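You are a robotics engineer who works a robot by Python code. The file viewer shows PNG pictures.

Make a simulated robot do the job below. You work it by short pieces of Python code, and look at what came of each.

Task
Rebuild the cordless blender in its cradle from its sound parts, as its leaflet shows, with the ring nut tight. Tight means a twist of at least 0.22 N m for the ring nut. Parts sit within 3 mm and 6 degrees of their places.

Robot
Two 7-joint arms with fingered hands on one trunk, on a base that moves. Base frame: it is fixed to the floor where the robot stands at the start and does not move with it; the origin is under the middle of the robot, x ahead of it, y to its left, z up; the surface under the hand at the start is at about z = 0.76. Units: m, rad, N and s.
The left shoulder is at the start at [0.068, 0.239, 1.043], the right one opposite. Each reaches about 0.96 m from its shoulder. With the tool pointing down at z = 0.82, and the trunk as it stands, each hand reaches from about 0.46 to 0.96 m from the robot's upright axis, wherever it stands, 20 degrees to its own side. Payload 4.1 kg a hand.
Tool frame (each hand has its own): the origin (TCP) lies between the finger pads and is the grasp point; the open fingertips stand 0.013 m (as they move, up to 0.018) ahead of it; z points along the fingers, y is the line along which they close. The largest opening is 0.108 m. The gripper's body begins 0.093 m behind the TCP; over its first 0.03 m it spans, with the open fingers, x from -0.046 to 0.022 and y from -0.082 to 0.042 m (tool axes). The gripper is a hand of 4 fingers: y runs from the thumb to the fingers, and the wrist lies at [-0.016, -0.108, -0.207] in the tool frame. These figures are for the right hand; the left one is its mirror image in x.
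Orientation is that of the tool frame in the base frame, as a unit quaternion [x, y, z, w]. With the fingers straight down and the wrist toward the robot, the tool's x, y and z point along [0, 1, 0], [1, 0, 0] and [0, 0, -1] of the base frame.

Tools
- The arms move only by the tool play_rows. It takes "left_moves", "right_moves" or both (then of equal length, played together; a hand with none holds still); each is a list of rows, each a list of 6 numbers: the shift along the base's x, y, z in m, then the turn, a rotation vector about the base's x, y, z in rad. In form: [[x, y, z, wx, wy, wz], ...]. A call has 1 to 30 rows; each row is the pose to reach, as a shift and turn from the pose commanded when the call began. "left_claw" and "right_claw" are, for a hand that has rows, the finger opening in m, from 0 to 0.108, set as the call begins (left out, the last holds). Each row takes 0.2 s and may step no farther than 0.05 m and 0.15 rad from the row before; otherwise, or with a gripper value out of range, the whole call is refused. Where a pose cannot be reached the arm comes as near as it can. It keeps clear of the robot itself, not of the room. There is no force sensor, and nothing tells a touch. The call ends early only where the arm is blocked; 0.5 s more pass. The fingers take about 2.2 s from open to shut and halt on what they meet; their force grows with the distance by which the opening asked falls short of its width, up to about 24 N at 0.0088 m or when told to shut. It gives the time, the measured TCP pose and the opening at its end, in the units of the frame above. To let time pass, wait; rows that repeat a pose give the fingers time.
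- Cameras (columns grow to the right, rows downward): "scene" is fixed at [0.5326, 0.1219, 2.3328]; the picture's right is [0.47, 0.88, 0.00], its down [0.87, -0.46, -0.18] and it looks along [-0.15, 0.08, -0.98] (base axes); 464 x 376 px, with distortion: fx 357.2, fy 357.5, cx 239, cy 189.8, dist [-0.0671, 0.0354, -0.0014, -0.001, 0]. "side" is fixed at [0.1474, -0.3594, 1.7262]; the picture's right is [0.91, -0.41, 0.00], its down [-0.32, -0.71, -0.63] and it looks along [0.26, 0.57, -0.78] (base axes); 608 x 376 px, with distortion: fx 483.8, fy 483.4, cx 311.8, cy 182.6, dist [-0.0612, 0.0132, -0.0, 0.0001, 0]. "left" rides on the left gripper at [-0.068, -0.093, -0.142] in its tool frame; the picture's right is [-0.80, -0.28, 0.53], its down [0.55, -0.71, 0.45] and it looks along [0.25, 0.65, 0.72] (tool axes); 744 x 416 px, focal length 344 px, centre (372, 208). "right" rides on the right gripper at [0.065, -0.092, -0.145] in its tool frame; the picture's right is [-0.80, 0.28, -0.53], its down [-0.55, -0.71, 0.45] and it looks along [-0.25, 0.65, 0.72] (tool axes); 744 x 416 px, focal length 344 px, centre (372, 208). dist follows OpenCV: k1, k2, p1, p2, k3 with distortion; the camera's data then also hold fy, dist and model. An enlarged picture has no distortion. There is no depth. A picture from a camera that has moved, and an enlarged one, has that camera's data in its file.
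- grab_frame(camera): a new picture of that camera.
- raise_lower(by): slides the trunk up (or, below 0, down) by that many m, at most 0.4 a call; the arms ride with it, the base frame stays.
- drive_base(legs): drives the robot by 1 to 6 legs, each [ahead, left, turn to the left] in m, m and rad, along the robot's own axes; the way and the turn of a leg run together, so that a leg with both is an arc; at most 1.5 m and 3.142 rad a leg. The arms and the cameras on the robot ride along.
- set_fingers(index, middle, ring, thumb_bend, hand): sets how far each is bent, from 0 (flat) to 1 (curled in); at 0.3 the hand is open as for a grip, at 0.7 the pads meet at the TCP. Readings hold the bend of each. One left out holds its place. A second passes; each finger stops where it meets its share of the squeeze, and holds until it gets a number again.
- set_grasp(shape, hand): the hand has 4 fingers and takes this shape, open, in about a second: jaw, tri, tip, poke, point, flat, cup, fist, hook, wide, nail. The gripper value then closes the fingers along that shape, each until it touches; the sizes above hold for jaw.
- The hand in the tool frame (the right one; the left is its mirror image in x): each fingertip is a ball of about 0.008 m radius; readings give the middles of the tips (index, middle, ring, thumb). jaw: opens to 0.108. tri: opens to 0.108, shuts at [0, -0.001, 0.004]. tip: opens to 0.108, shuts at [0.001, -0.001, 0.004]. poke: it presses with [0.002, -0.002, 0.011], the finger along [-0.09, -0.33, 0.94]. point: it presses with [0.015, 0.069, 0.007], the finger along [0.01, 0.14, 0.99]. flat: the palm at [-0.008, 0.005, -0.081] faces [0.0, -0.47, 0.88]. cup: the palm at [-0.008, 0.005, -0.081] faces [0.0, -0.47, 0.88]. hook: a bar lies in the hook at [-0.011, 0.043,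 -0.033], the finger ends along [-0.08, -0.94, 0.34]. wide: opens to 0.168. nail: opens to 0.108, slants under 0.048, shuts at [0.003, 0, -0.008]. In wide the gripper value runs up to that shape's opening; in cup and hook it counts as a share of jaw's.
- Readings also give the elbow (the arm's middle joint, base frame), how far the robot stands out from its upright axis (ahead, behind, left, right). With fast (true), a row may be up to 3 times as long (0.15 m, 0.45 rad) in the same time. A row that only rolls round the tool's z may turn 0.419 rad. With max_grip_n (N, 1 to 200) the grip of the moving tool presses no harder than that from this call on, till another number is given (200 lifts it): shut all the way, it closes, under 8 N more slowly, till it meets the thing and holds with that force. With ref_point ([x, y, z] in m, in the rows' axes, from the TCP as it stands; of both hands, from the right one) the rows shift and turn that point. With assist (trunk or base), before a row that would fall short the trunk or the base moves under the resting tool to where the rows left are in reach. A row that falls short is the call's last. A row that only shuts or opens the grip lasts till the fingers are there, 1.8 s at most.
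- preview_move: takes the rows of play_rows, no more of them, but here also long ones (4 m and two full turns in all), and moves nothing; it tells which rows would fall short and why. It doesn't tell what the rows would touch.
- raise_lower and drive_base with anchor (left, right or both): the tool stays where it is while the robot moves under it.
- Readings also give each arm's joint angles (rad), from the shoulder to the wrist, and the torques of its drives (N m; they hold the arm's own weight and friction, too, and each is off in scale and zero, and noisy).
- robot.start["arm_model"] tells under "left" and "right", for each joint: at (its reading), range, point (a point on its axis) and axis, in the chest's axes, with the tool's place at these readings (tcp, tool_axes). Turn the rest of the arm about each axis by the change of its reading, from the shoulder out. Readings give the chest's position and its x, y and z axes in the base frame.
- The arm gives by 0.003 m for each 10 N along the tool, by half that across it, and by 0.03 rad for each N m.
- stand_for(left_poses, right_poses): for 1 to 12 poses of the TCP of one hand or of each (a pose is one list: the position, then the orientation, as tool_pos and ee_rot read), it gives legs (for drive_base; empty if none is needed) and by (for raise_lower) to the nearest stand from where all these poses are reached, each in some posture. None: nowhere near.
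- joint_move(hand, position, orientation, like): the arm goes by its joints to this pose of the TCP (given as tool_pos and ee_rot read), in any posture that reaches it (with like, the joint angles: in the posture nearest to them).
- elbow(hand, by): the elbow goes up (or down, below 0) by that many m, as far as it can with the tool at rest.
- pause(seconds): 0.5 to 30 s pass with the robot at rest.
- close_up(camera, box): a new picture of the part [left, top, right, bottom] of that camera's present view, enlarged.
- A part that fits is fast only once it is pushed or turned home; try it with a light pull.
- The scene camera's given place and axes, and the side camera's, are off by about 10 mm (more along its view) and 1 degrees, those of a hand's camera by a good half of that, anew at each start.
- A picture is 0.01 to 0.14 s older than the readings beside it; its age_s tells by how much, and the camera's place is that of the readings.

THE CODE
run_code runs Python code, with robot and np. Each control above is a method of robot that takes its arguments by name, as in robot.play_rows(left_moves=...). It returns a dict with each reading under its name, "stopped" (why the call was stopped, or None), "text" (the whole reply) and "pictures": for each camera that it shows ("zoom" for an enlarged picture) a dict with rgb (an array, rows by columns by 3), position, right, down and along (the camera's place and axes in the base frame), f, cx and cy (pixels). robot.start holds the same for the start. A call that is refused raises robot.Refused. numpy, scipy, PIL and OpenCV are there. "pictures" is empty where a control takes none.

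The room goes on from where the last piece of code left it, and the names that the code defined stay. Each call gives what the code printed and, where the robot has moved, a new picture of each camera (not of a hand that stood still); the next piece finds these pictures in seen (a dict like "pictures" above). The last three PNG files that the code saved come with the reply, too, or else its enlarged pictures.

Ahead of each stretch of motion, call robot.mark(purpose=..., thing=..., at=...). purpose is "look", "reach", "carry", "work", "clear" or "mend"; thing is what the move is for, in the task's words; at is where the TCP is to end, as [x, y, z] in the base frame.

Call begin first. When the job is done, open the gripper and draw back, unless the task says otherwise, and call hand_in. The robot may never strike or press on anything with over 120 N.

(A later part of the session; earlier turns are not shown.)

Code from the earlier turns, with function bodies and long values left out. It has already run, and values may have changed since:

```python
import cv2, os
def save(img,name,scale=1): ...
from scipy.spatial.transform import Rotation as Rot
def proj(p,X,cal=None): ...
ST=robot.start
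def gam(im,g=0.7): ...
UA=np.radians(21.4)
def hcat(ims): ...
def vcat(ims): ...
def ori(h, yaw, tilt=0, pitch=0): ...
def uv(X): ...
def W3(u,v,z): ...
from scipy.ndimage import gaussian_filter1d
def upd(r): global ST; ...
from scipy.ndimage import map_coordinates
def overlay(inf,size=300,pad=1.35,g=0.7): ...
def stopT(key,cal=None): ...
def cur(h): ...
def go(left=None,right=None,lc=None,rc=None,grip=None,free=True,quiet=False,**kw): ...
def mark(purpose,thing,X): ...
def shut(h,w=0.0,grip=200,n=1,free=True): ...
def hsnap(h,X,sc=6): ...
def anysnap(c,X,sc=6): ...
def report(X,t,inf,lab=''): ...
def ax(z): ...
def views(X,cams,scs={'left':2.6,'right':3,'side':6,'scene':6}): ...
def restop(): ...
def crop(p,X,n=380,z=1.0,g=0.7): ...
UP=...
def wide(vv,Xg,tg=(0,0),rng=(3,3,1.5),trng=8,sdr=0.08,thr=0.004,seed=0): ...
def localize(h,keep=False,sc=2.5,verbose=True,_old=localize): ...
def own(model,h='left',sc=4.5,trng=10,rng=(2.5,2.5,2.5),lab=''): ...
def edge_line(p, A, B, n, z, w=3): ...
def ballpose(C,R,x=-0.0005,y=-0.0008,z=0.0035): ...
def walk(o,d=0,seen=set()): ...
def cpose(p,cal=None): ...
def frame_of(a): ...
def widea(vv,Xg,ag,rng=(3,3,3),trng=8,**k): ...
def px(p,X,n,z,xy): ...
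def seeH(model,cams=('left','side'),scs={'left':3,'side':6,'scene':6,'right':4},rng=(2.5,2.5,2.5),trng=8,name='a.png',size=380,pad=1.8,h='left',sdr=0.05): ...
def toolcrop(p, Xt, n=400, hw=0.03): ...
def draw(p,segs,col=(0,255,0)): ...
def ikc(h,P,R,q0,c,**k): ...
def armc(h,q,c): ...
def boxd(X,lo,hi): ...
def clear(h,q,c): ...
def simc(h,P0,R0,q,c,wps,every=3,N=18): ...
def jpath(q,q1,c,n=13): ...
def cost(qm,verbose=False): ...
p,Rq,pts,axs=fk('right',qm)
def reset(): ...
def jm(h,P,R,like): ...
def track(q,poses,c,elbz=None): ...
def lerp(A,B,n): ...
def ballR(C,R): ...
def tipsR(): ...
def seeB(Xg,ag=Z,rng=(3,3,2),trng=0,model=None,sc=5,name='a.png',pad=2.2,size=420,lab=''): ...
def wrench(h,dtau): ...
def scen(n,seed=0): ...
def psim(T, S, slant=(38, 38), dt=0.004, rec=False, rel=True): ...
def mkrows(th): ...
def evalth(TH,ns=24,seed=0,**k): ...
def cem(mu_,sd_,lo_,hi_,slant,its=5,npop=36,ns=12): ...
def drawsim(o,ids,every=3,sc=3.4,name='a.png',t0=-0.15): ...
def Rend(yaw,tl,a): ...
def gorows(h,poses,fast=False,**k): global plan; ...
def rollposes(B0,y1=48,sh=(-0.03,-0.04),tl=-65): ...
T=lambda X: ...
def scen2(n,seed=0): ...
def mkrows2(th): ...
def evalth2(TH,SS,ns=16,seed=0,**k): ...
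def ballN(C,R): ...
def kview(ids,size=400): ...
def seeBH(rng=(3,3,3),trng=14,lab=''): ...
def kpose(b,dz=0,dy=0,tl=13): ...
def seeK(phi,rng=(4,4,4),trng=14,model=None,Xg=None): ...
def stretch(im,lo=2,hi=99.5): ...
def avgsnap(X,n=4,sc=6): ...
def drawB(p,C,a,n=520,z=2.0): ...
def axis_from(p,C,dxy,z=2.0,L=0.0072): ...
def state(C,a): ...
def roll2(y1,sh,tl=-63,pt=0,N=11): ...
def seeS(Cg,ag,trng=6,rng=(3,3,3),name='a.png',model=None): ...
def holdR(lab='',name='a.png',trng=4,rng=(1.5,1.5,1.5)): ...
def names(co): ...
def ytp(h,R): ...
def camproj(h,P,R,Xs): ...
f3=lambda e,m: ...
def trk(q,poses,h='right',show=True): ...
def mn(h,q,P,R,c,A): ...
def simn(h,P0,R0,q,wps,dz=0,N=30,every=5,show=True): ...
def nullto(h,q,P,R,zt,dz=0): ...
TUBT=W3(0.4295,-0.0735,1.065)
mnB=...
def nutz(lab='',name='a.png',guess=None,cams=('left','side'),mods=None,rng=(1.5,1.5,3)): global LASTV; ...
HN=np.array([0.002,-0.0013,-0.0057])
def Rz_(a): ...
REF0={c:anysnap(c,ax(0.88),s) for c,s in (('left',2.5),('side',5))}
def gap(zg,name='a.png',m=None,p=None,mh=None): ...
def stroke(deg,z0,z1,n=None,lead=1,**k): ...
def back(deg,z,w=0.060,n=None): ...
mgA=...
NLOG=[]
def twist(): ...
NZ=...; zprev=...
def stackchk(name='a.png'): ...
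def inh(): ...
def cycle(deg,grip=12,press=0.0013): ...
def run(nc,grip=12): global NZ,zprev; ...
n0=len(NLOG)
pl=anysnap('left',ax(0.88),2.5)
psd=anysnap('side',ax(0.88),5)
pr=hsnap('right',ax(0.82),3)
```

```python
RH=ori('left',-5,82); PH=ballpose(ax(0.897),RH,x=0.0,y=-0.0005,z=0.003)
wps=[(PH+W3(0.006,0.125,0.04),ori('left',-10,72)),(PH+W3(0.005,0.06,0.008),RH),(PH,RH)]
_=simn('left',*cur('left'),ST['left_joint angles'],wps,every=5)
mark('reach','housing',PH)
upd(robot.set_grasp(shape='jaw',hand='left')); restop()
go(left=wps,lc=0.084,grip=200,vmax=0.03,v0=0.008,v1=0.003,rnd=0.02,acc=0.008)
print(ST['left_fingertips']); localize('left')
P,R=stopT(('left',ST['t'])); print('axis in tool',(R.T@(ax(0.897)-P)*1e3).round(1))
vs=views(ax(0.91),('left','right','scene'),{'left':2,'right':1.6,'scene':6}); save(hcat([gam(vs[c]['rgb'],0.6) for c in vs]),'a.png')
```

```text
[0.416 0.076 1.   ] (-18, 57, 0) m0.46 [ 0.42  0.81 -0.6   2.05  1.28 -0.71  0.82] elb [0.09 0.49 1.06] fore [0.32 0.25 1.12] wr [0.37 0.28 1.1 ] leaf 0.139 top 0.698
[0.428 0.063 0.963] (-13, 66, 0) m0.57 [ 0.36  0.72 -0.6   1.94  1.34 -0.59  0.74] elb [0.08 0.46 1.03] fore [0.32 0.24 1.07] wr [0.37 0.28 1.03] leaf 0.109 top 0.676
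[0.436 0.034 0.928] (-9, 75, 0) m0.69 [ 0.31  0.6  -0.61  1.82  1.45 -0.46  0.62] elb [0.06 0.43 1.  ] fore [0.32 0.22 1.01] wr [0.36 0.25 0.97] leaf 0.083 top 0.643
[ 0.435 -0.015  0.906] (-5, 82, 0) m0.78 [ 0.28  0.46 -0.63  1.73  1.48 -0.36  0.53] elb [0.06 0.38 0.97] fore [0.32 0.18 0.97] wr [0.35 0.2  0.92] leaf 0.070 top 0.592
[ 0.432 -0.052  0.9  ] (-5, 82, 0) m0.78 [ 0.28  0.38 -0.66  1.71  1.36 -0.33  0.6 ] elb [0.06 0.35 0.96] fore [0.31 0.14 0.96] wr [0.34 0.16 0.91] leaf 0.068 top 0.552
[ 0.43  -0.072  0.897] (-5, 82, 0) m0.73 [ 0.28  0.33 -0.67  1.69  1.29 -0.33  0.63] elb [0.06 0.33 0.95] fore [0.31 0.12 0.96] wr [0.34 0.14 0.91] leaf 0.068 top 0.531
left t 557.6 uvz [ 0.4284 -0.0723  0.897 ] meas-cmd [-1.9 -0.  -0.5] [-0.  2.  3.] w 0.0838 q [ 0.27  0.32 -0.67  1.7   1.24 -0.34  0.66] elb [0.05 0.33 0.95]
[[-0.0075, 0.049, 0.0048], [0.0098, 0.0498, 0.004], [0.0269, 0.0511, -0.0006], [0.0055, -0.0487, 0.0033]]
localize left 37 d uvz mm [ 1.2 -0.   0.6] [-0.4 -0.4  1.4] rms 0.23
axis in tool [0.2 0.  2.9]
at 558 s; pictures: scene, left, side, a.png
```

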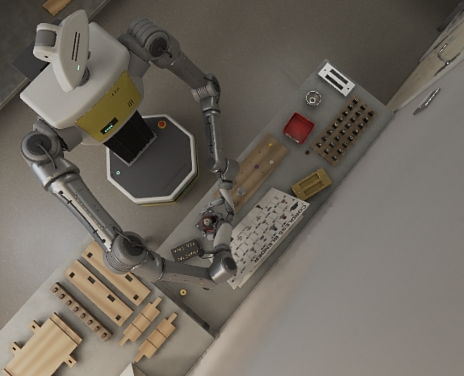

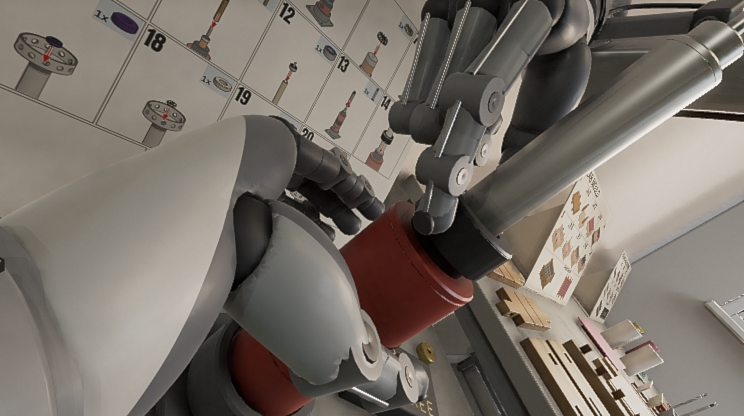

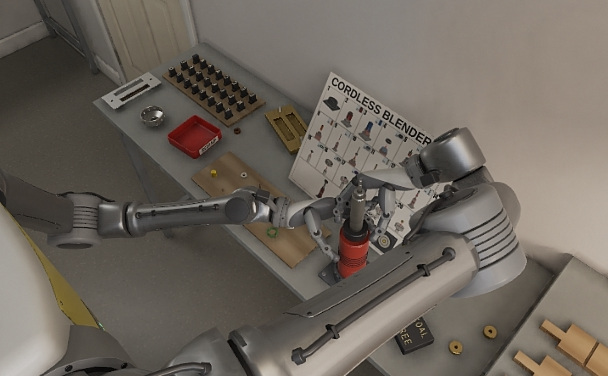

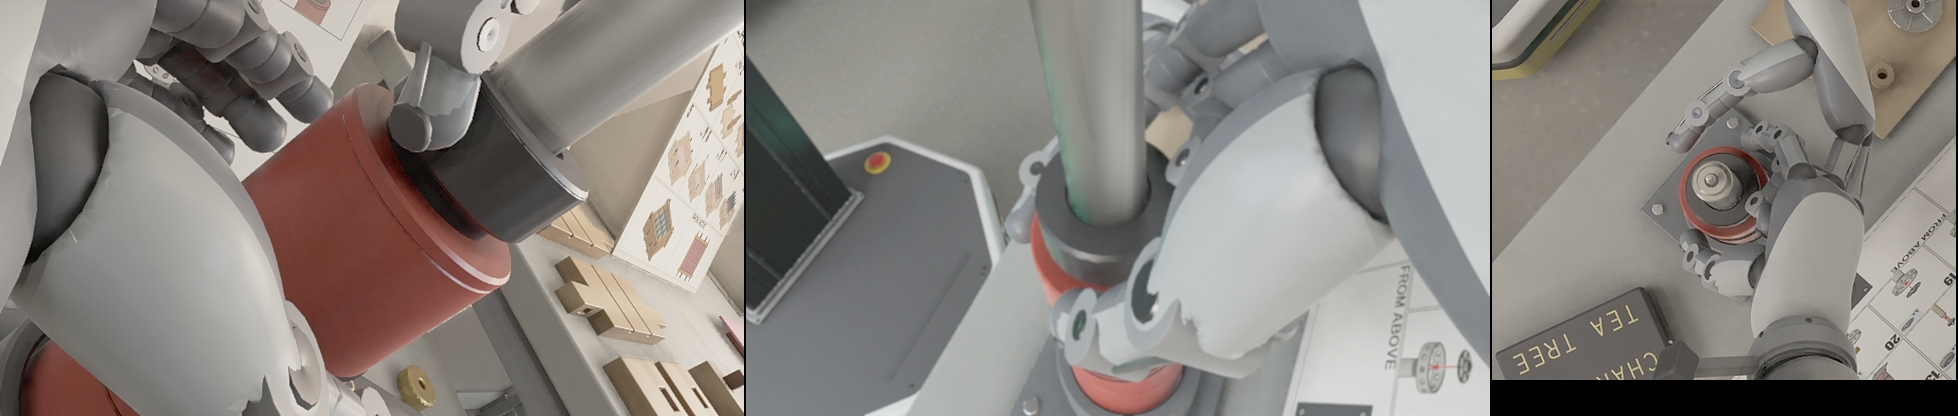

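```python
mark('work','ring nut',ax(0.952))
e=inh(); e[2]=0; P,R=cur('right')
go(left=[tuple(cur('left'))],right=[(P+0.8*e,R)],lc=0.0,rc=0.0,grip=18,free=False)
go(left=[tuple(cur('left'))],right=[tuple(cur('right'))],lc=0.0,rc=0.0,grip=18,free=False,nmin=2)
print(ST['left_fingertips'],ST['right_fingertips'])
TL=[]
def rec(lab):
    localize('left',verbose=False); localize('right',verbose=False); o={}
    for h in('left','right'):
        P,R=stopT((h,ST['t'])); Pc,Rc=cur(h); o[h]=dict(w=Rot.from_matrix(R@Rc.T).as_rotvec()*1e3,d=uv(P-Pc)*1e3,tq=np.array(ST[h+'_joint torques']),f=np.array(ST[h+'_fingertips']),q=np.array(ST[h+'_joint angles']))
    o['pr']=avgsnap(ax(0.955),2); o['pl']=hsnap('left',ax(0.94),3); o['yaw']=ytp('right',cur('right')[1])[0]; TL.append(o)
    for h in('left','right'): print(lab,h,'rot-cmd mrad',o[h]['w'].round(1),'pos',o[h]['d'].round(1),'tq',o[h]['tq'],'tips',((o[h]['f']-TL[0][h]['f'])[[0,3]]*1e3).round(1).tolist())
    return o
def turn(deg,n=3):
    P,R=cur('right'); C=P+R@HN; s=np.linspace(0,1,n+1)[1:]; poses=[]
    for x in s:
        Rn=Rz_(np.radians(deg)*x)@R; poses.append((C-Rn@HN,Rn))
    return gorows('right',poses,free=False)
rec('grip'); turn(-20,4); rec('20')
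save(hcat([gam(o['pl']['rgb'],0.55) for o in TL]),'a.png')
```

```text
nut - grip centre (uv mm) [-2.8  1.7 -0.1] inl 0.83
left t 558.2 uvz [ 0.4284 -0.0723  0.897 ] meas-cmd [ 0.1 -0.3 -0.5] [ 2. -0.  1.] w 0.0746 q [ 0.27  0.32 -0.67  1.7   1.24 -0.34  0.66] elb [0.05 0.33 0.95]
right t 558.2 uvz [ 0.4259 -0.0735  0.9521] meas-cmd [-0.3 -0.9 -0. ] [-1.  0.  0.] w 0.0574 q [ 1.46  0.51 -2.19  0.91 -0.09  1.36  1.71] elb [ 0.32 -0.31  1.28]
left t 559.4 uvz [ 0.4284 -0.0723  0.897 ] meas-cmd [ 1.3 -1.3 -0.2] [ 1. -0.  2.] w 0.0566 q [ 0.27  0.32 -0.67  1.7   1.24 -0.34  0.66] elb [0.05 0.33 0.95]
right t 559.4 uvz [ 0.4259 -0.0735  0.9521] meas-cmd [-0.3 -0.7 -0.4] [-1. -0. -0.] w 0.0402 q [ 1.46  0.51 -2.19  0.91 -0.09  1.36  1.71] elb [ 0.32 -0.31  1.28]
[[-0.0082, 0.0342, 0.0049], [0.0099, 0.0355, 0.0042], [0.0267, 0.0332, 0.001], [0.0035, -0.0396, 0.0026]] [[-0.0003, 0.0264, 0.0041], [-0.0089, -0.0039, -0.0561], [-0.0272, -0.0074, -0.0639], [-0.0029, -0.0312, 0.0027]]
grip left rot-cmd mrad [ 0.7 -0.7  3.1] pos [2.  0.  0.1] tq [12.84  1.22  3.85  8.37 -0.41  0.58 -0.09] tips [[0.0, 0.0, 0.0], [0.0, 0.0, 0.0]]
grip right rot-cmd mrad [-1.  -0.1 -0.8] pos [ 0.8 -0.3 -0.6] tq [23.46  8.11  5.52 -6.53  0.9   0.78 -0.14] tips [[0.0, 0.0, 0.0], [0.0, 0.0, 0.0]]
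right t 561.4 uvz [ 0.4263 -0.0728  0.9521] meas-cmd [-0.9 -0.9 -0.5] [-2.  0.  5.] w 0.0386 q [ 1.45  0.69 -2.12  1.18 -0.04  1.03  1.87] elb [ 0.3  -0.37  1.3 ]
20 left rot-cmd mrad [ 1.6 -1.7 -5. ] pos [ 1.1 -0.7  0.3] tq [14.32  0.92  4.64  8.66 -0.21  1.28  0.05] tips [[-1.7, -1.2, -0.8], [0.5, 2.7, 0.2]]
20 right rot-cmd mrad [-1.5  0.2  5.9] pos [ 0.1 -0.5 -0.7] tq [21.27  6.78  5.46 -4.5   0.69  0.35 -0.03] tips [[0.9, -0.7, -0.5], [0.0, 0.0, 0.0]]
at 561 s; pictures: scene, right, left, side, a.png
```

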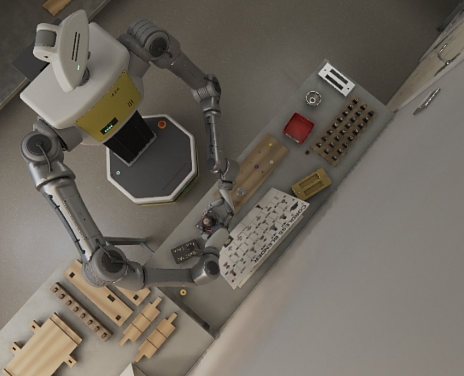

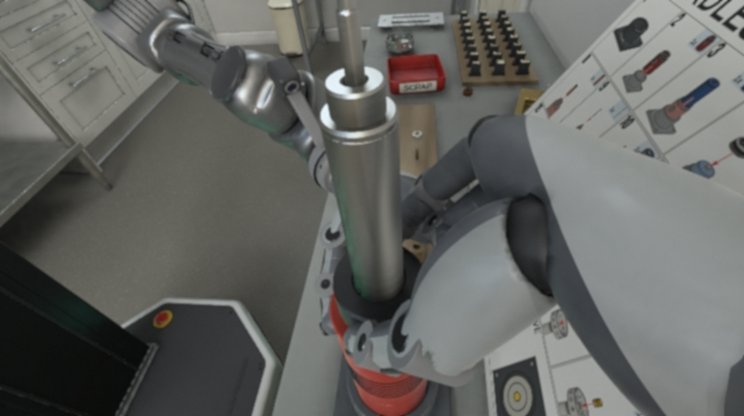

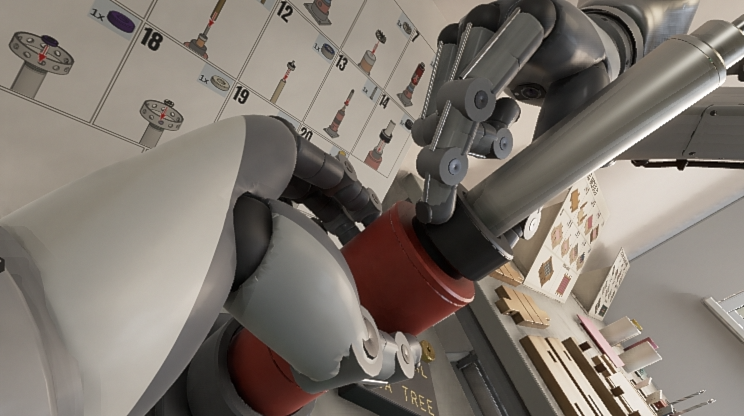

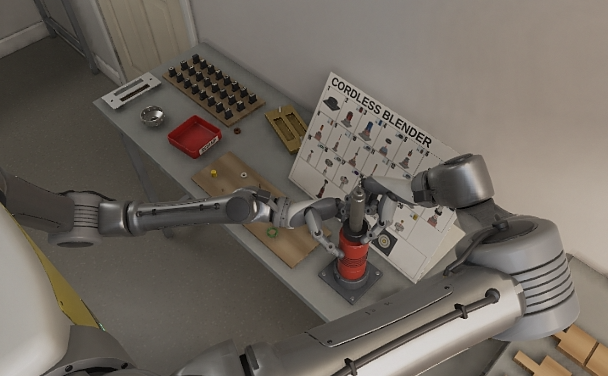

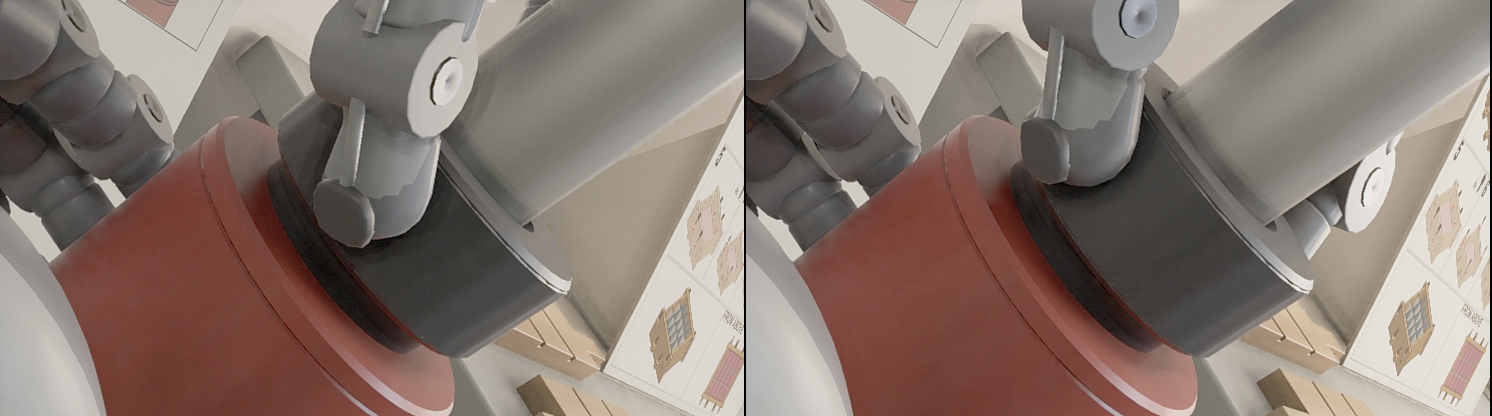

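```python
turn(-15,4); rec('35')
save(vcat([hcat([gam(o['pl']['rgb'],0.55)[:,100:650] for o in TL]),hcat([cv2.resize(gam(o['pr']['rgb'],0.5),(550,308)) for o in TL])]),'a.png')
```

```text
right t 562.7 uvz [ 0.4268 -0.0725  0.9521] meas-cmd [-1.6 -0.3  0.2] [ 6.  0. 10.] w 0.0381 q [ 1.43  0.81 -2.09  1.4   0.02  0.74  1.94] elb [ 0.28 -0.41  1.3 ]
35 left rot-cmd mrad [ 1.4 -0.3 -5.4] pos [ 1.4 -1.5  0.5] tq [14.3   2.24  4.61  8.54 -0.2   1.03  0.  ] tips [[0.8, -1.1, -1.3], [-1.1, 2.4, 0.2]]
35 right rot-cmd mrad [ 4.9 -0.3  9.6] pos [-1.7 -1.1 -0.7] tq [20.6   8.43  6.92 -5.85  0.69 -0.3  -0.14] tips [[1.6, -0.8, 1.0], [-0.2, 1.3, 0.2]]
at 563 s; pictures: scene, right, side, a.png
```

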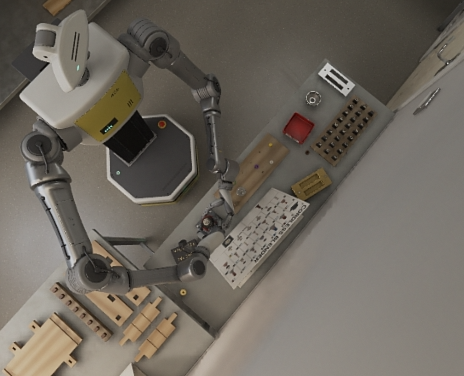

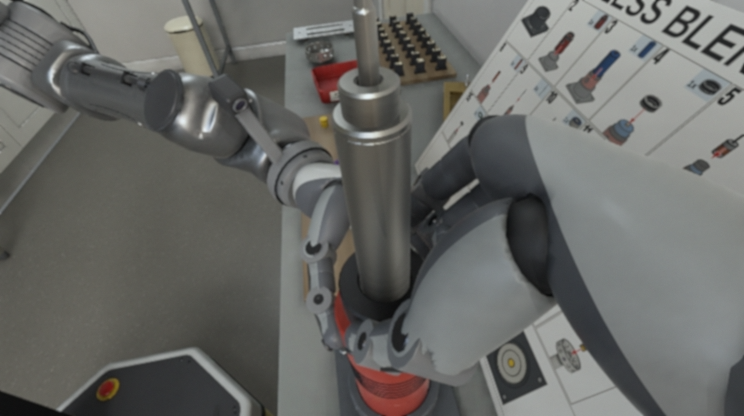

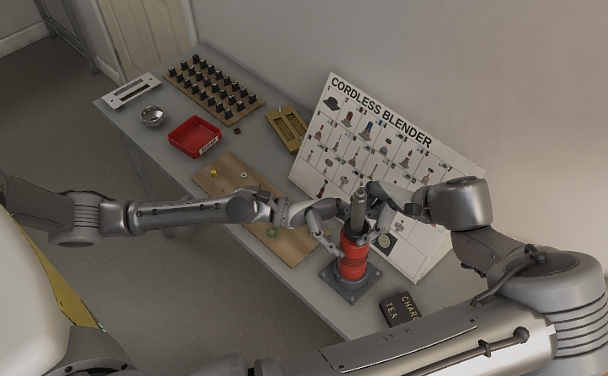

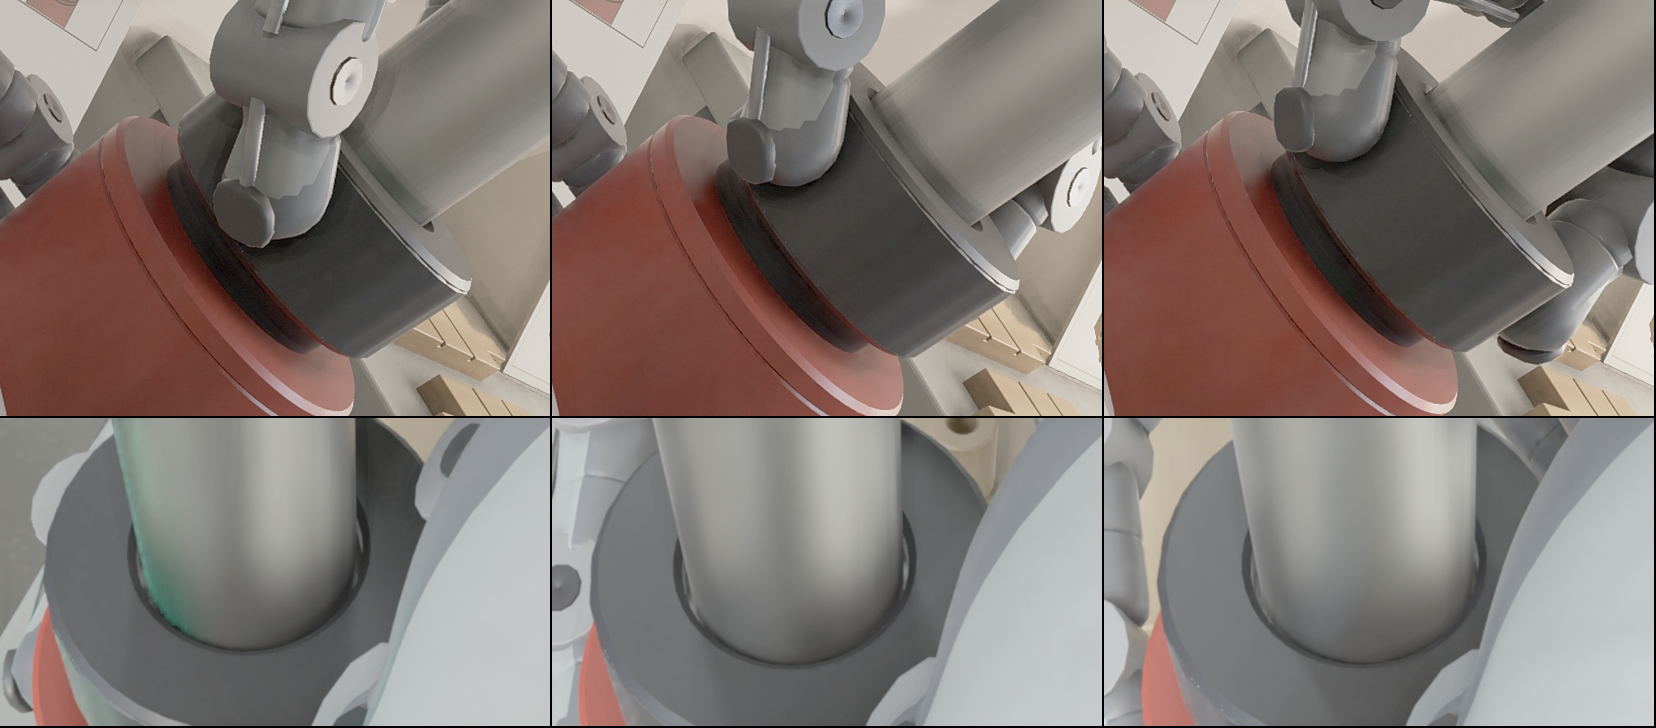

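```python
def unwrap(p,C,r,z0,z1,a0,a1,s=6):
    an=np.radians(np.arange(a0,a1,0.25))+UA; zs=np.arange(z1,z0,-1e-3/s); A_,Z_=np.meshgrid(an,zs)
    X=np.stack([C[0]+r*np.cos(A_),C[1]+r*np.sin(A_),Z_],-1); u=proj(p,X.reshape(-1,3)).reshape(*A_.shape,2).astype(np.float32)
    return cv2.remap(p['rgb'].astype(np.float32),u[...,0],u[...,1],cv2.INTER_LINEAR)
def hp(im,s1=2.5,s2=18):
    g=np.log(im.mean(-1)+3); return cv2.GaussianBlur(g,(0,0),s1)-cv2.GaussianBlur(g,(0,0),s2)
mh2=[('c',-19.5,29.3,(-80,80)),('s',-45,-24,30.0),('c',-22.5,30,(-80,80))]
rows=[]; UW=[]
for o in TL:
    Xh,t,ih=wide([(o['pl'],mh2)],UP,(0,0),rng=(3,3,0),trng=0,sdr=0.05); o['C']=Xh; print(uv(Xh),ih[0]['frac'])
    a=unwrap(o['pl'],Xh,0.030,0.895,0.924,55,185); b=unwrap(o['pl'],Xh,0.024,0.9375,0.9555,55,185); UW.append((hp(a),hp(b)))
    rows.append(np.vstack([np.clip(128+hp(b)*2500,0,255),np.clip(128+hp(a)*4000,0,255)]).astype(np.uint8))
save(vcat([np.repeat(r[...,None],3,-1) for r in rows]),'a.png')
```

```text
[ 0.43   -0.0776  0.9484] 0.47674418604651164
[ 0.4289 -0.0772  0.9484] 0.5232558139534884
[ 0.4303 -0.0791  0.9484] 0.4418604651162791
at 563 s; pictures: a.png
```

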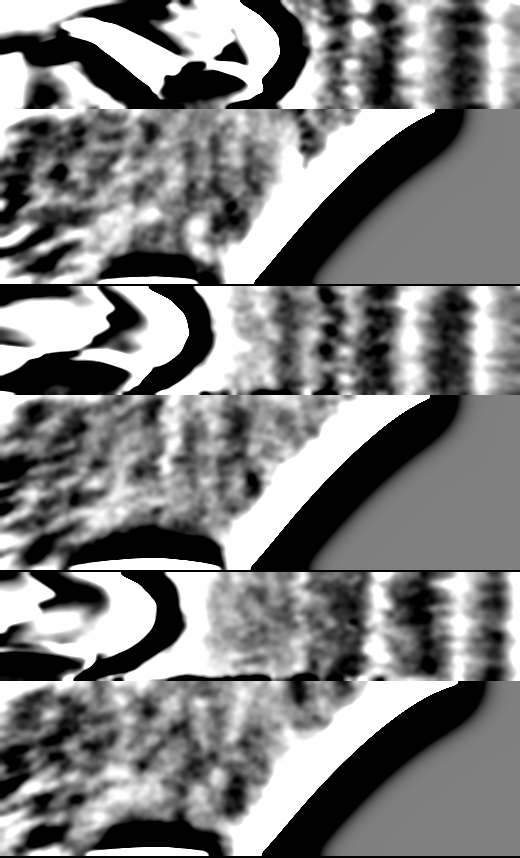

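```python
def rimdev(p,C,r,a0,a1,w=0.0012):
    an=np.radians(np.arange(a0,a1,0.5)); rs=np.arange(-w,w,2e-5); im=cv2.GaussianBlur(p['rgb'].astype(np.float32),(0,0),1.2); out=[];gs=[]
    for a in an:
        d=np.array([np.cos(a+UA),np.sin(a+UA),0]); u=proj(p,C+(r+rs)[:,None]*d)
        pr_=np.stack([map_coordinates(im[...,c],[u[:,1],u[:,0]],order=1,mode='nearest') for c in range(3)],-1); g=np.linalg.norm(gaussian_filter1d(pr_,4,axis=0,order=1),axis=1)
        j=np.argmax(g); k=slice(max(0,j-8),j+9); out.append((g[k]**3*rs[k]).sum()/(g[k]**3).sum()); gs.append(g[j])
    out=np.array(out)*1e3; return np.degrees(an),out-np.polyval(np.polyfit(an,out,3),an),np.array(gs)
import matplotlib; matplotlib.use('Agg'); import matplotlib.pyplot as plt
fig,axs=plt.subplots(2,1,figsize=(10,6))
for k,o in enumerate(TL):
    p=o['pr']; Xr,tr,inf=wide([(p,mnB['right'])],ax(0.9577),(0,0),rng=(4,4,0),trng=0)
    a,d,g=rimdev(p,Xr+[0,0,-0.001],0.024,o['yaw']+20,o['yaw']+110); axs[0].plot(a-o['yaw'],d+0.4*k)
    a,d,g=rimdev(o['pl'],np.array([*o['C'][:2],0.9294]),0.0295,150,215,w=0.002); axs[1].plot(a,d+0.4*k)
plt.savefig('a.png',dpi=80)
```

```text
Traceback (most recent call last):
  File "code254", line 8, in <module>
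    import matplotlib; matplotlib.use('Agg'); import matplotlib.pyplot as plt
    ^^^^^^^^^^^^^^^^^
ModuleNotFoundError: No module named 'matplotlib'
at 563 s; pictures: none, as the robot has not moved
```

```python
def plot(curves,xr,yr,W=900,Hh=300,step=5):
    im=np.full((Hh,W,3),255,np.uint8); cols=[(220,0,0),(0,150,0),(0,0,220),(200,120,0),(150,0,150),(0,150,150),(0,0,0)]
    for x in np.arange(np.ceil(xr[0]/step)*step,xr[1],step):
        X_=int((x-xr[0])/(xr[1]-xr[0])*W); cv2.line(im,(X_,0),(X_,Hh),(220,220,220),1); cv2.putText(im,'%d'%x,(X_,12),0,0.35,(0,0,0),1)
    for k,(x,y) in enumerate(curves):
        q=np.c_[(x-xr[0])/(xr[1]-xr[0])*W,Hh-(y-yr[0])/(yr[1]-yr[0])*Hh].clip(-5000,5000).astype(np.int32); cv2.polylines(im,[q],False,cols[k%7],1)
    return im
def rims():
    c1=[];c2=[]
    for k,o in enumerate(TL):
        p=o['pr']
        if 'Xr' not in o: o['Xr']=wide([(p,mnB['right'])],ax(0.9577),(0,0),rng=(4,4,0),trng=0)[0]
        if 'C' not in o: o['C']=wide([(o['pl'],mh2)],UP,(0,0),rng=(3,3,0),trng=0,sdr=0.05)[0]
        a,d,g=rimdev(p,o['Xr']+[0,0,-0.001],0.024,o['yaw']+35,o['yaw']+105); c1.append((a-o['yaw'],d+0.4*k))
        a,d,g=rimdev(o['pl'],np.array([*o['C'][:2],0.9289]),0.0297,95,175,w=0.001); c2.append((a,d+0.4*k))
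    n=len(TL); save(vcat([plot(c1,(35,105),(-0.3,0.4*n)),plot(c2,(95,175),(-0.3,0.4*n))]),'a.png')
rims()
```

```text
at 563 s; pictures: a.png
```

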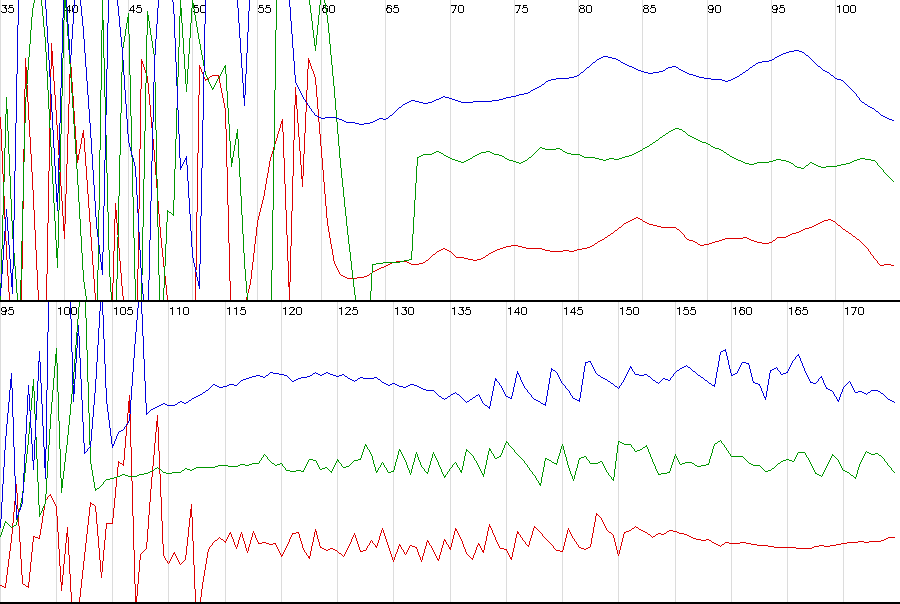

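```python
go(left=[tuple(cur('left'))],right=[tuple(cur('right'))],lc=0.0,rc=0.0,grip=200,free=False)
rec('24N'); turn(-20,5); print(ST['left_fingertips'],ST['right_fingertips']); rec('55'); rims()
```

```text
left t 563.4 uvz [ 0.4284 -0.0723  0.897 ] meas-cmd [ 0.9 -1.2 -0.1] [ 2.  2. -5.] w 0.05 q [ 0.28  0.33 -0.68  1.69  1.26 -0.34  0.65] elb [0.06 0.33 0.95]
right t 563.4 uvz [ 0.4268 -0.0725  0.9521] meas-cmd [-1.9  0.4  0.3] [6. 2. 9.] w 0.0348 q [ 1.43  0.81 -2.09  1.4   0.02  0.74  1.95] elb [ 0.28 -0.41  1.3 ]
24N left rot-cmd mrad [ 0.6  1.7 -4.4] pos [ 1.7 -0.9  0.2] tq [14.38  1.73  4.18  9.38 -0.22  1.03 -0.02] tips [[-0.9, -1.1, 0.3], [-1.0, 3.9, 0.0]]
24N right rot-cmd mrad [3.6 2.  7.7] pos [-2.  -0.2 -0.4] tq [20.47  8.83  7.35 -6.21  0.77 -0.6  -0.04] tips [[-0.1, -0.4, -0.3], [-0.2, 1.3, 0.2]]
right t 564.9 uvz [ 0.4276 -0.0722  0.9521] meas-cmd [-2.4 -0.1  0.1] [ 6.  1. 18.] w 0.0355 q [ 1.36  0.94 -2.    1.65  0.08  0.35  2.03] elb [ 0.26 -0.46  1.3 ]
[[-0.0091, 0.0331, 0.0052], [0.0092, 0.0343, 0.0047], [0.0267, 0.0332, 0.001], [0.0025, -0.0357, 0.0026]] [[0.002, 0.0244, 0.0058], [-0.0091, -0.0022, -0.0637], [-0.0268, -0.0047, -0.0704], [-0.0031, -0.0299, 0.0029]]
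55 left rot-cmd mrad [  0.6   1.1 -10.5] pos [ 1.8 -1.5  0.4] tq [13.67  1.78  4.08  9.64 -0.07  0.93  0.1 ] tips [[-0.9, -1.1, 0.3], [-1.0, 3.9, 0.0]]
55 right rot-cmd mrad [ 5.6  2.  16.8] pos [-1.8  0.4 -0.8] tq [19.32  8.76  8.48 -5.01  0.68 -1.08  0.  ] tips [[2.3, -2.0, 1.7], [-0.2, 1.3, 0.2]]
at 565 s; pictures: scene, right, side, a.png
```

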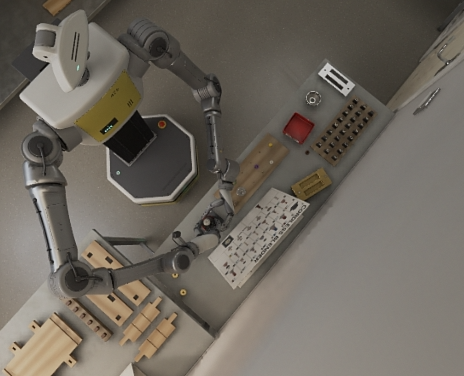

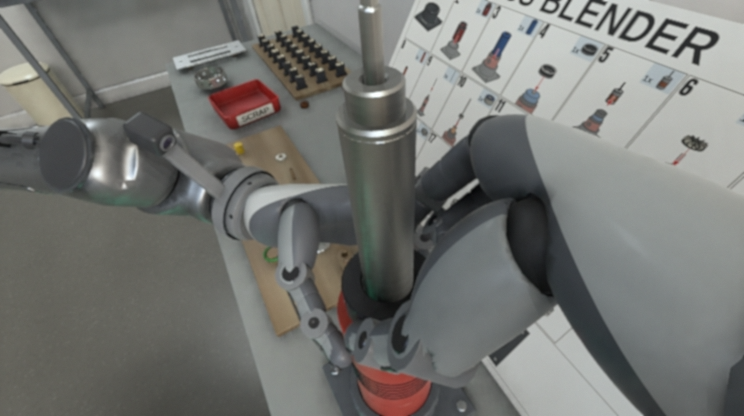

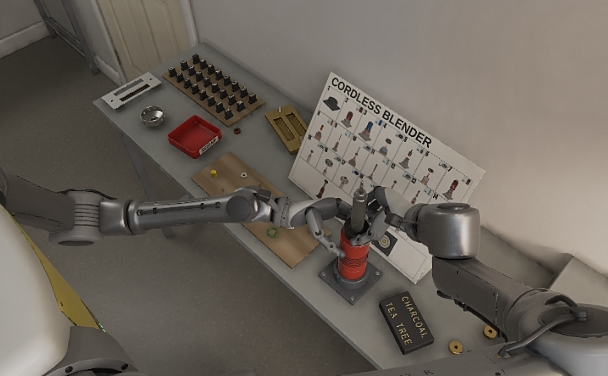

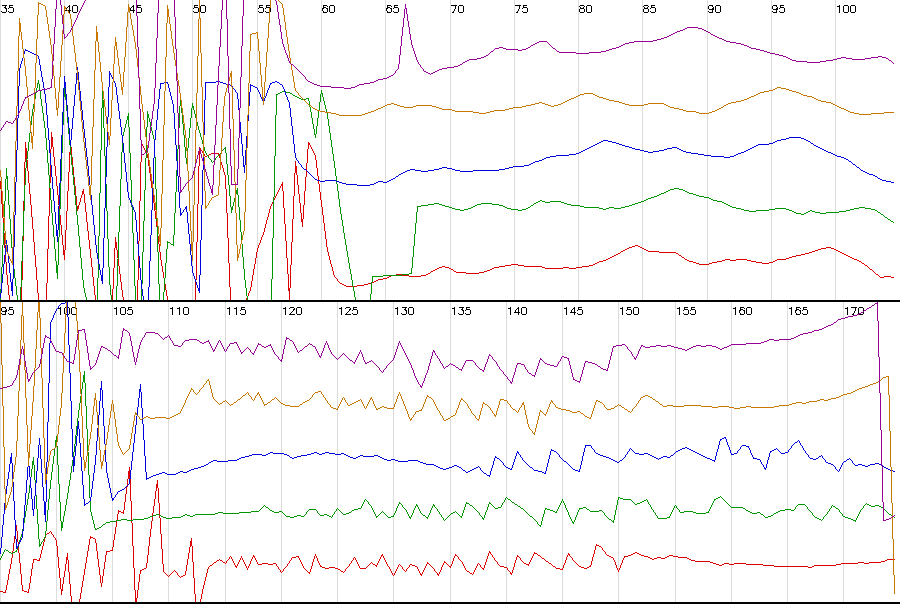

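```python
ORG=W3(0.379,0.128,0.778)
pts2=np.array([ORG,ax(0.815),ax(0.955),ax(1.065),W3(0.432,0.123,0.778)])
for Pq,yw,tl in [((0.39,0.11,0.90),-25,35),((0.38,0.12,0.88),-25,25),((0.37,0.13,0.88),-30,20)]: print(Pq,camproj('left',W3(*Pq),ori('left',yw,tl),pts2))
PWL=W3(0.375,0.125,0.885); RWL=ori('left',-28,25)
mark('clear','housing',PWL)
go(left=[tuple(cur('left'))],right=[tuple(cur('right'))],lc=0.086,free=False)
rec('left open')
P,R=cur('left'); wps=[(P+W3(0.006,0.065,0.008),R),(P+W3(-0.01,0.13,0.012),ori('left',-14,60)),(PWL,RWL)]
_=simn('left',P,R,ST['left_joint angles'],wps,every=6)
go(left=wps,vmax=0.03,v0=0.008,rnd=0.02)
localize('left'); pl=anysnap('left',ax(0.85),2.5); po=anysnap('left',ORG,6); save(hcat([gam(pl['rgb'],0.6),gam(po['rgb'],0.7)]),'a.png')
```

```text
(0.39, 0.11, 0.9) ([[358.0, 388.0], [481.0, 192.0], [531.0, 51.0], [614.0, -182.0], [322.0, 331.0]], array([0.319, 0.176, 1.056]))
(0.38, 0.12, 0.88) ([[383.0, 351.0], [500.0, 143.0], [531.0, -29.0], [589.0, -356.0], [345.0, 300.0]], array([0.298, 0.161, 1.039]))
(0.37, 0.13, 0.88) ([[394.0, 329.0], [485.0, 117.0], [490.0, -57.0], [500.0, -377.0], [352.0, 285.0]], array([0.285, 0.166, 1.038]))
left t 566.5 uvz [ 0.4284 -0.0723  0.897 ] meas-cmd [ 0.  -1.1 -1. ] [2. 1. 2.] w 0.0848 q [ 0.27  0.32 -0.67  1.69  1.25 -0.33  0.66] elb [0.05 0.33 0.95]
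right t 566.5 uvz [ 0.4276 -0.0722  0.9521] meas-cmd [-1.3 -0.2 -1.3] [9. 1. 6.] w 0.0351 q [ 1.35  0.95 -1.99  1.65  0.09  0.34  2.03] elb [ 0.26 -0.46  1.3 ]
left open left rot-cmd mrad [0.7 0.2 2.9] pos [ 1.4 -0.5  0.3] tq [13.34  1.27  4.03  7.45 -0.39  0.88 -0.07] tips [[-1.2, 14.9, -0.5], [2.9, -10.4, 0.7]]
left open right rot-cmd mrad [7.9 0.6 5.1] pos [-0.7  0.5 -0.3] tq [18.71  8.04  7.8  -2.62  0.26 -0.06 -0.11] tips [[1.4, -1.3, 0.6], [1.2, 1.5, -0.1]]
[ 0.433 -0.005  0.905] (-5, 81, 0) m0.78 [ 0.29  0.49 -0.64  1.74  1.53 -0.36  0.51] elb [0.06 0.39 0.98] fore [0.32 0.19 0.98] wr [0.34 0.21 0.92] leaf 0.072 top 0.602
[0.421 0.045 0.908] (-12, 64, 0) m0.66 [ 0.34  0.66 -0.68  1.85  1.29 -0.52  0.68] elb [0.07 0.44 1.02] fore [0.31 0.22 1.02] wr [0.36 0.26 0.98] leaf 0.088 top 0.644
[0.403 0.082 0.9  ] (-19, 47, 1) m0.56 [ 0.37  0.77 -0.73  1.95  1.12 -0.66  0.7 ] elb [0.08 0.48 1.04] fore [0.3  0.23 1.05] wr [0.35 0.27 1.03] leaf 0.104 top 0.663
[0.384 0.111 0.89 ] (-25, 32, 1) m0.47 [ 0.39  0.84 -0.78  2.04  0.95 -0.79  0.69] elb [0.08 0.49 1.06] fore [0.28 0.23 1.06] wr [0.34 0.27 1.05] leaf 0.117 top 0.666
[0.375 0.125 0.885] (-28, 25, 0) m0.43 [ 0.4   0.87 -0.81  2.08  0.86 -0.86  0.68] elb [0.08 0.5  1.07] fore [0.27 0.23 1.07] wr [0.33 0.27 1.07] leaf 0.124 top 0.665
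left t 569.9 uvz [0.3763 0.1247 0.8849] meas-cmd [ 1.3 -0.3 -0.1] [-3. -5. -1.] w 0.0849 q [ 0.39  0.86 -0.8   2.09  0.85 -0.87  0.68] elb [0.08 0.5  1.06]
localize left 100 d uvz mm [ 0.5  0.8 -0.8] [-1.4  0.5 -0.1] rms 0.17
at 570 s; pictures: scene, left, side, a.png
```

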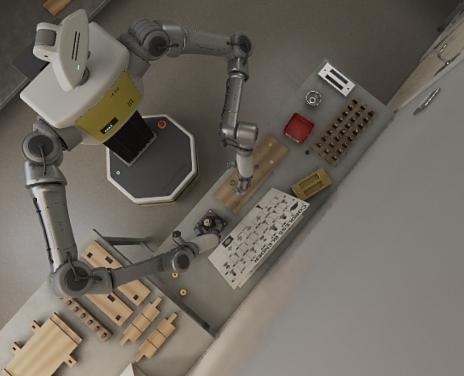

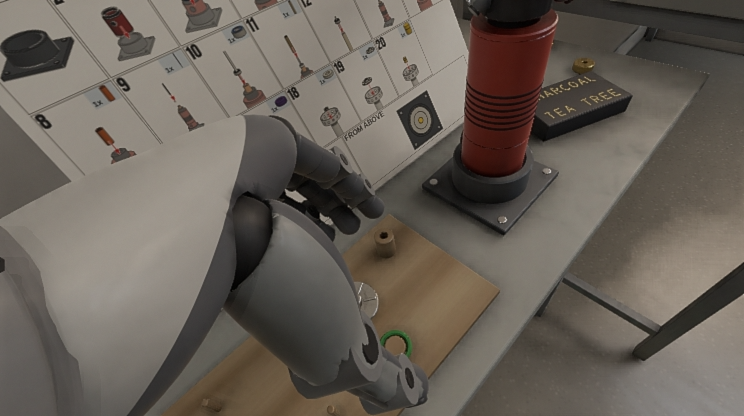

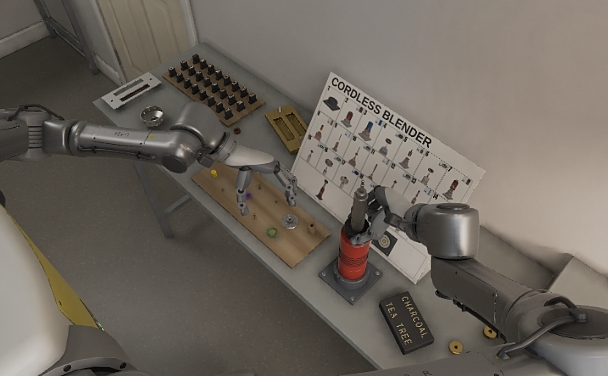

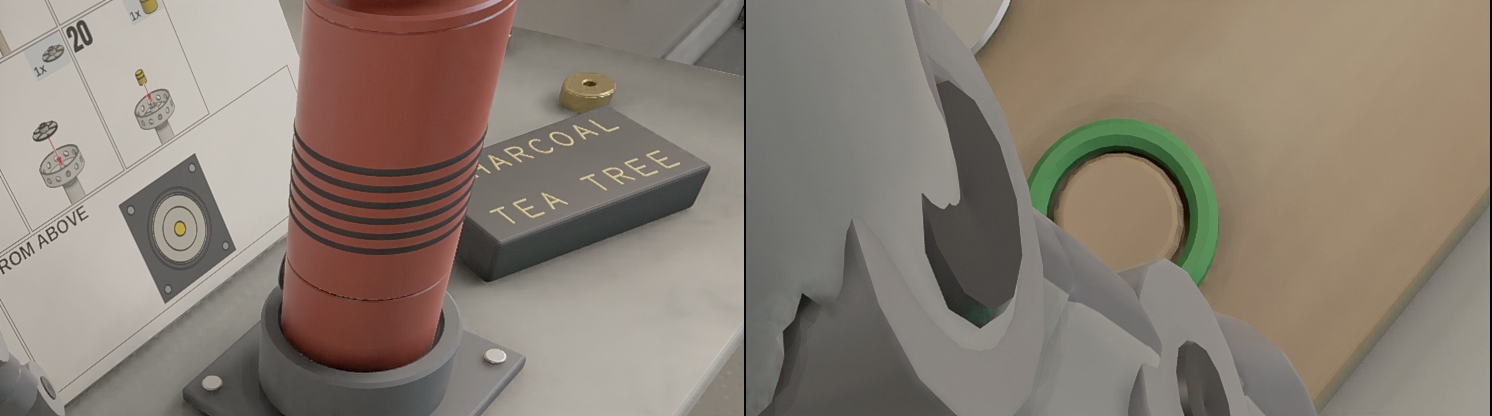

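```python
NZ=0.9576
mark('mend','housing',ax(0.952))
P,R=cur('right'); Cz=(P+R@HN)[2]
CE=W3(0.429,-0.0735,0); CS=W3(0.429,-0.0745,0)
stroke(-76,Cz,Cz,lead=1,rc=0.0,grip=12)
back(125,NZ+0.0003,w=0.062)
e=inh(); localize('right'); pr=hsnap('right',ax(0.815),3); psd=anysnap('side',ax(0.83),6); psc=anysnap('scene',ax(0.82),6)
def ring_marks(p,z=0.8135,r=0.031,g=0.6):
    im=gam(p['rgb'],g).copy(); o,_=cpose(p)
    for a in range(-180,180,15):
        d=W3(np.cos(np.radians(a)),np.sin(np.radians(a)),0); X=ax(z)+r*d
        if (o-X)@d>0:
            x=proj(p,X)[0]; cv2.circle(im,(int(x[0]),int(x[1])),2,(0,255,0),-1)
            if a%30==0: cv2.putText(im,str(a),(int(x[0])-10,int(x[1])+14),0,0.4,(255,255,0),1)
    return im
save(hcat([ring_marks(pr),ring_marks(psd),ring_marks(REF0['side'])]),'a.png')
```

```text
right t 572.9 uvz [ 0.4311 -0.0726  0.9521] meas-cmd [ 0.6 -0.4  1.3] [2. 5. 1.] w 0.0374 q [ 0.92  0.84 -1.55  2.18  0.01 -1.36  2.64] elb [ 0.22 -0.46  1.16]
   tips [-0.0017, 0.0244, 0.004] [-0.0029, -0.0315, 0.0032] dist 0.0559 w 0.0374 bend [0.56, 1.0, 1.0, 0.55]
   tq [14.8, 6.55, 6.93, 4.57, -0.82, -0.53, -0.15] (-33, 38, 0) None
right t 578.2 uvz [ 0.427  -0.0733  0.9522] meas-cmd [-0.9 -0.3  0.7] [-5. -0. -1.] w 0.0643 q [ 1.48  0.56 -2.2   1.   -0.04  1.27  1.74] elb [ 0.32 -0.32  1.29]
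nut - grip centre (uv mm) [-0.4  1.2 -1. ] inl 0.83
localize right 37 d uvz mm [ 1.3 -0.4 -0.2] [ 0.  -1.2 -0.8] rms 0.28
at 578 s; pictures: scene, right, side, a.png
```

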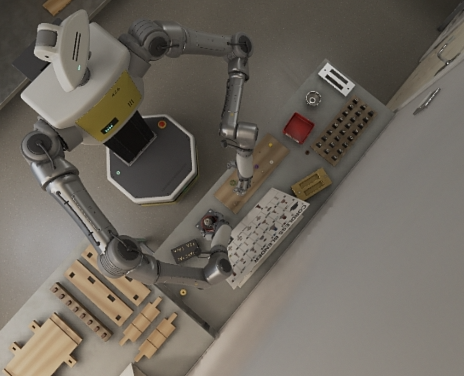

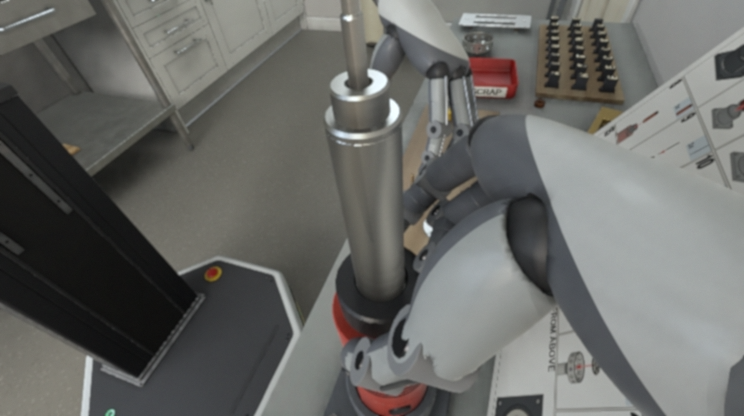

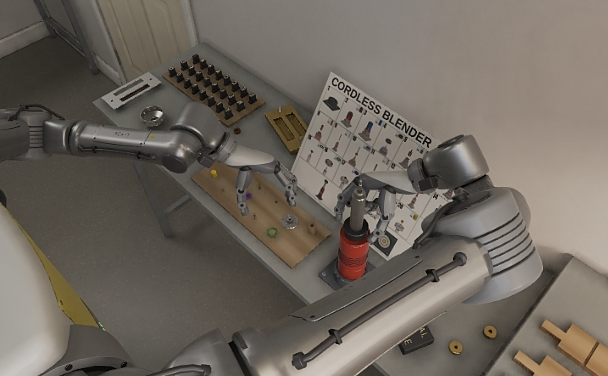

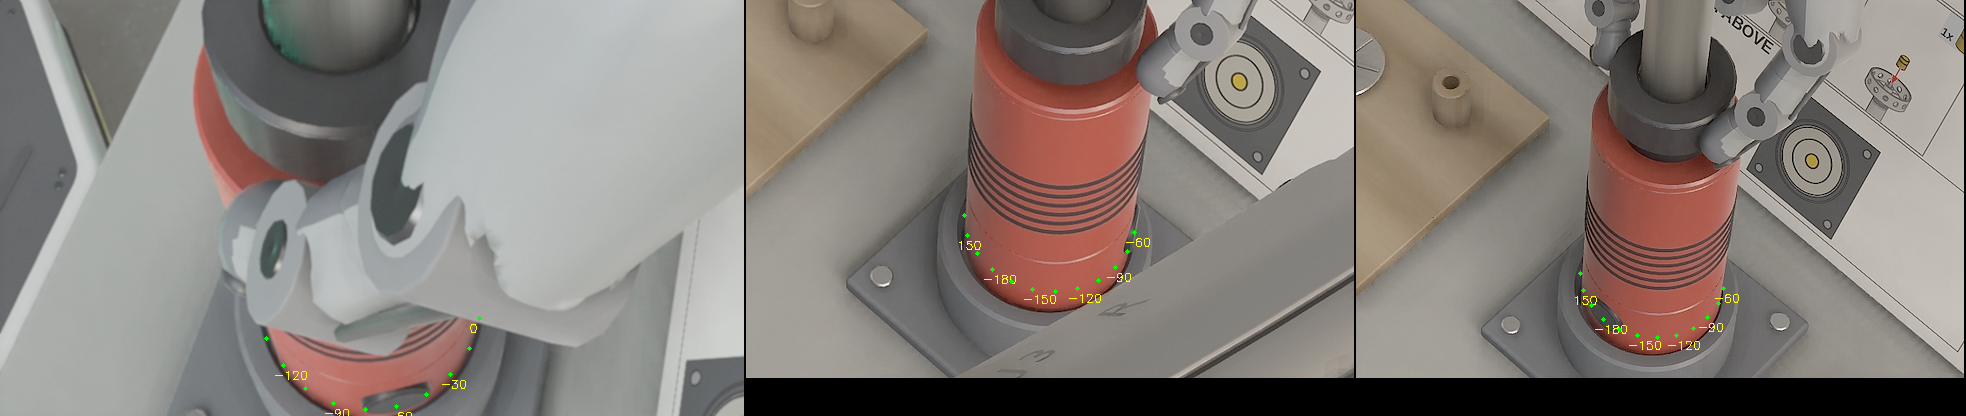

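```python
e[2]=0; P,R=cur('right'); go(right=[(P+0.7*e,R)],rc=0.0,grip=12,free=False,quiet=True); shut('right',0.0,12,n=1,free=False)
P,R=cur('right'); Cz=(P+R@HN)[2]
stroke(-121,Cz,Cz,lead=0)
localize('right'); localize('left'); pr=hsnap('right',ax(0.815),4); pl=anysnap('left',ax(0.82),5)
save(hcat([ring_marks(pr),ring_marks(pl)]),'a.png')
```

```text
right t 581.5 uvz [ 0.4268 -0.0724  0.9522] meas-cmd [-1.8 -1.4  0.4] [-3.  0. -3.] w 0.04 q [ 1.48  0.56 -2.2   1.   -0.04  1.26  1.74] elb [ 0.32 -0.32  1.29]
right t 586.4 uvz [ 0.431  -0.0724  0.9522] meas-cmd [ 1.4 -1.7 -0.2] [-1.  4. -7.] w 0.04 q [ 0.9   0.87 -1.52  2.18  0.   -1.29  2.58] elb [ 0.21 -0.47  1.16]
   tips [0.0011, 0.0249, 0.0038] [-0.0025, -0.0315, 0.0035] dist 0.0564 w 0.04 bend [0.57, 1.0, 1.0, 0.55]
   tq [14.81, 6.5, 7.44, 5.61, -0.79, -0.15, -0.12] (-29, 38, 0) None
localize right 194 d uvz mm [-1.2  1.3 -0.2] [-1.7  0.3  0.5] rms 0.14
localize left 103 d uvz mm [ 0.1  1.3 -0.2] [-2.   0.2 -1. ] rms 0.18
at 586 s; pictures: scene, right, side, a.png
```

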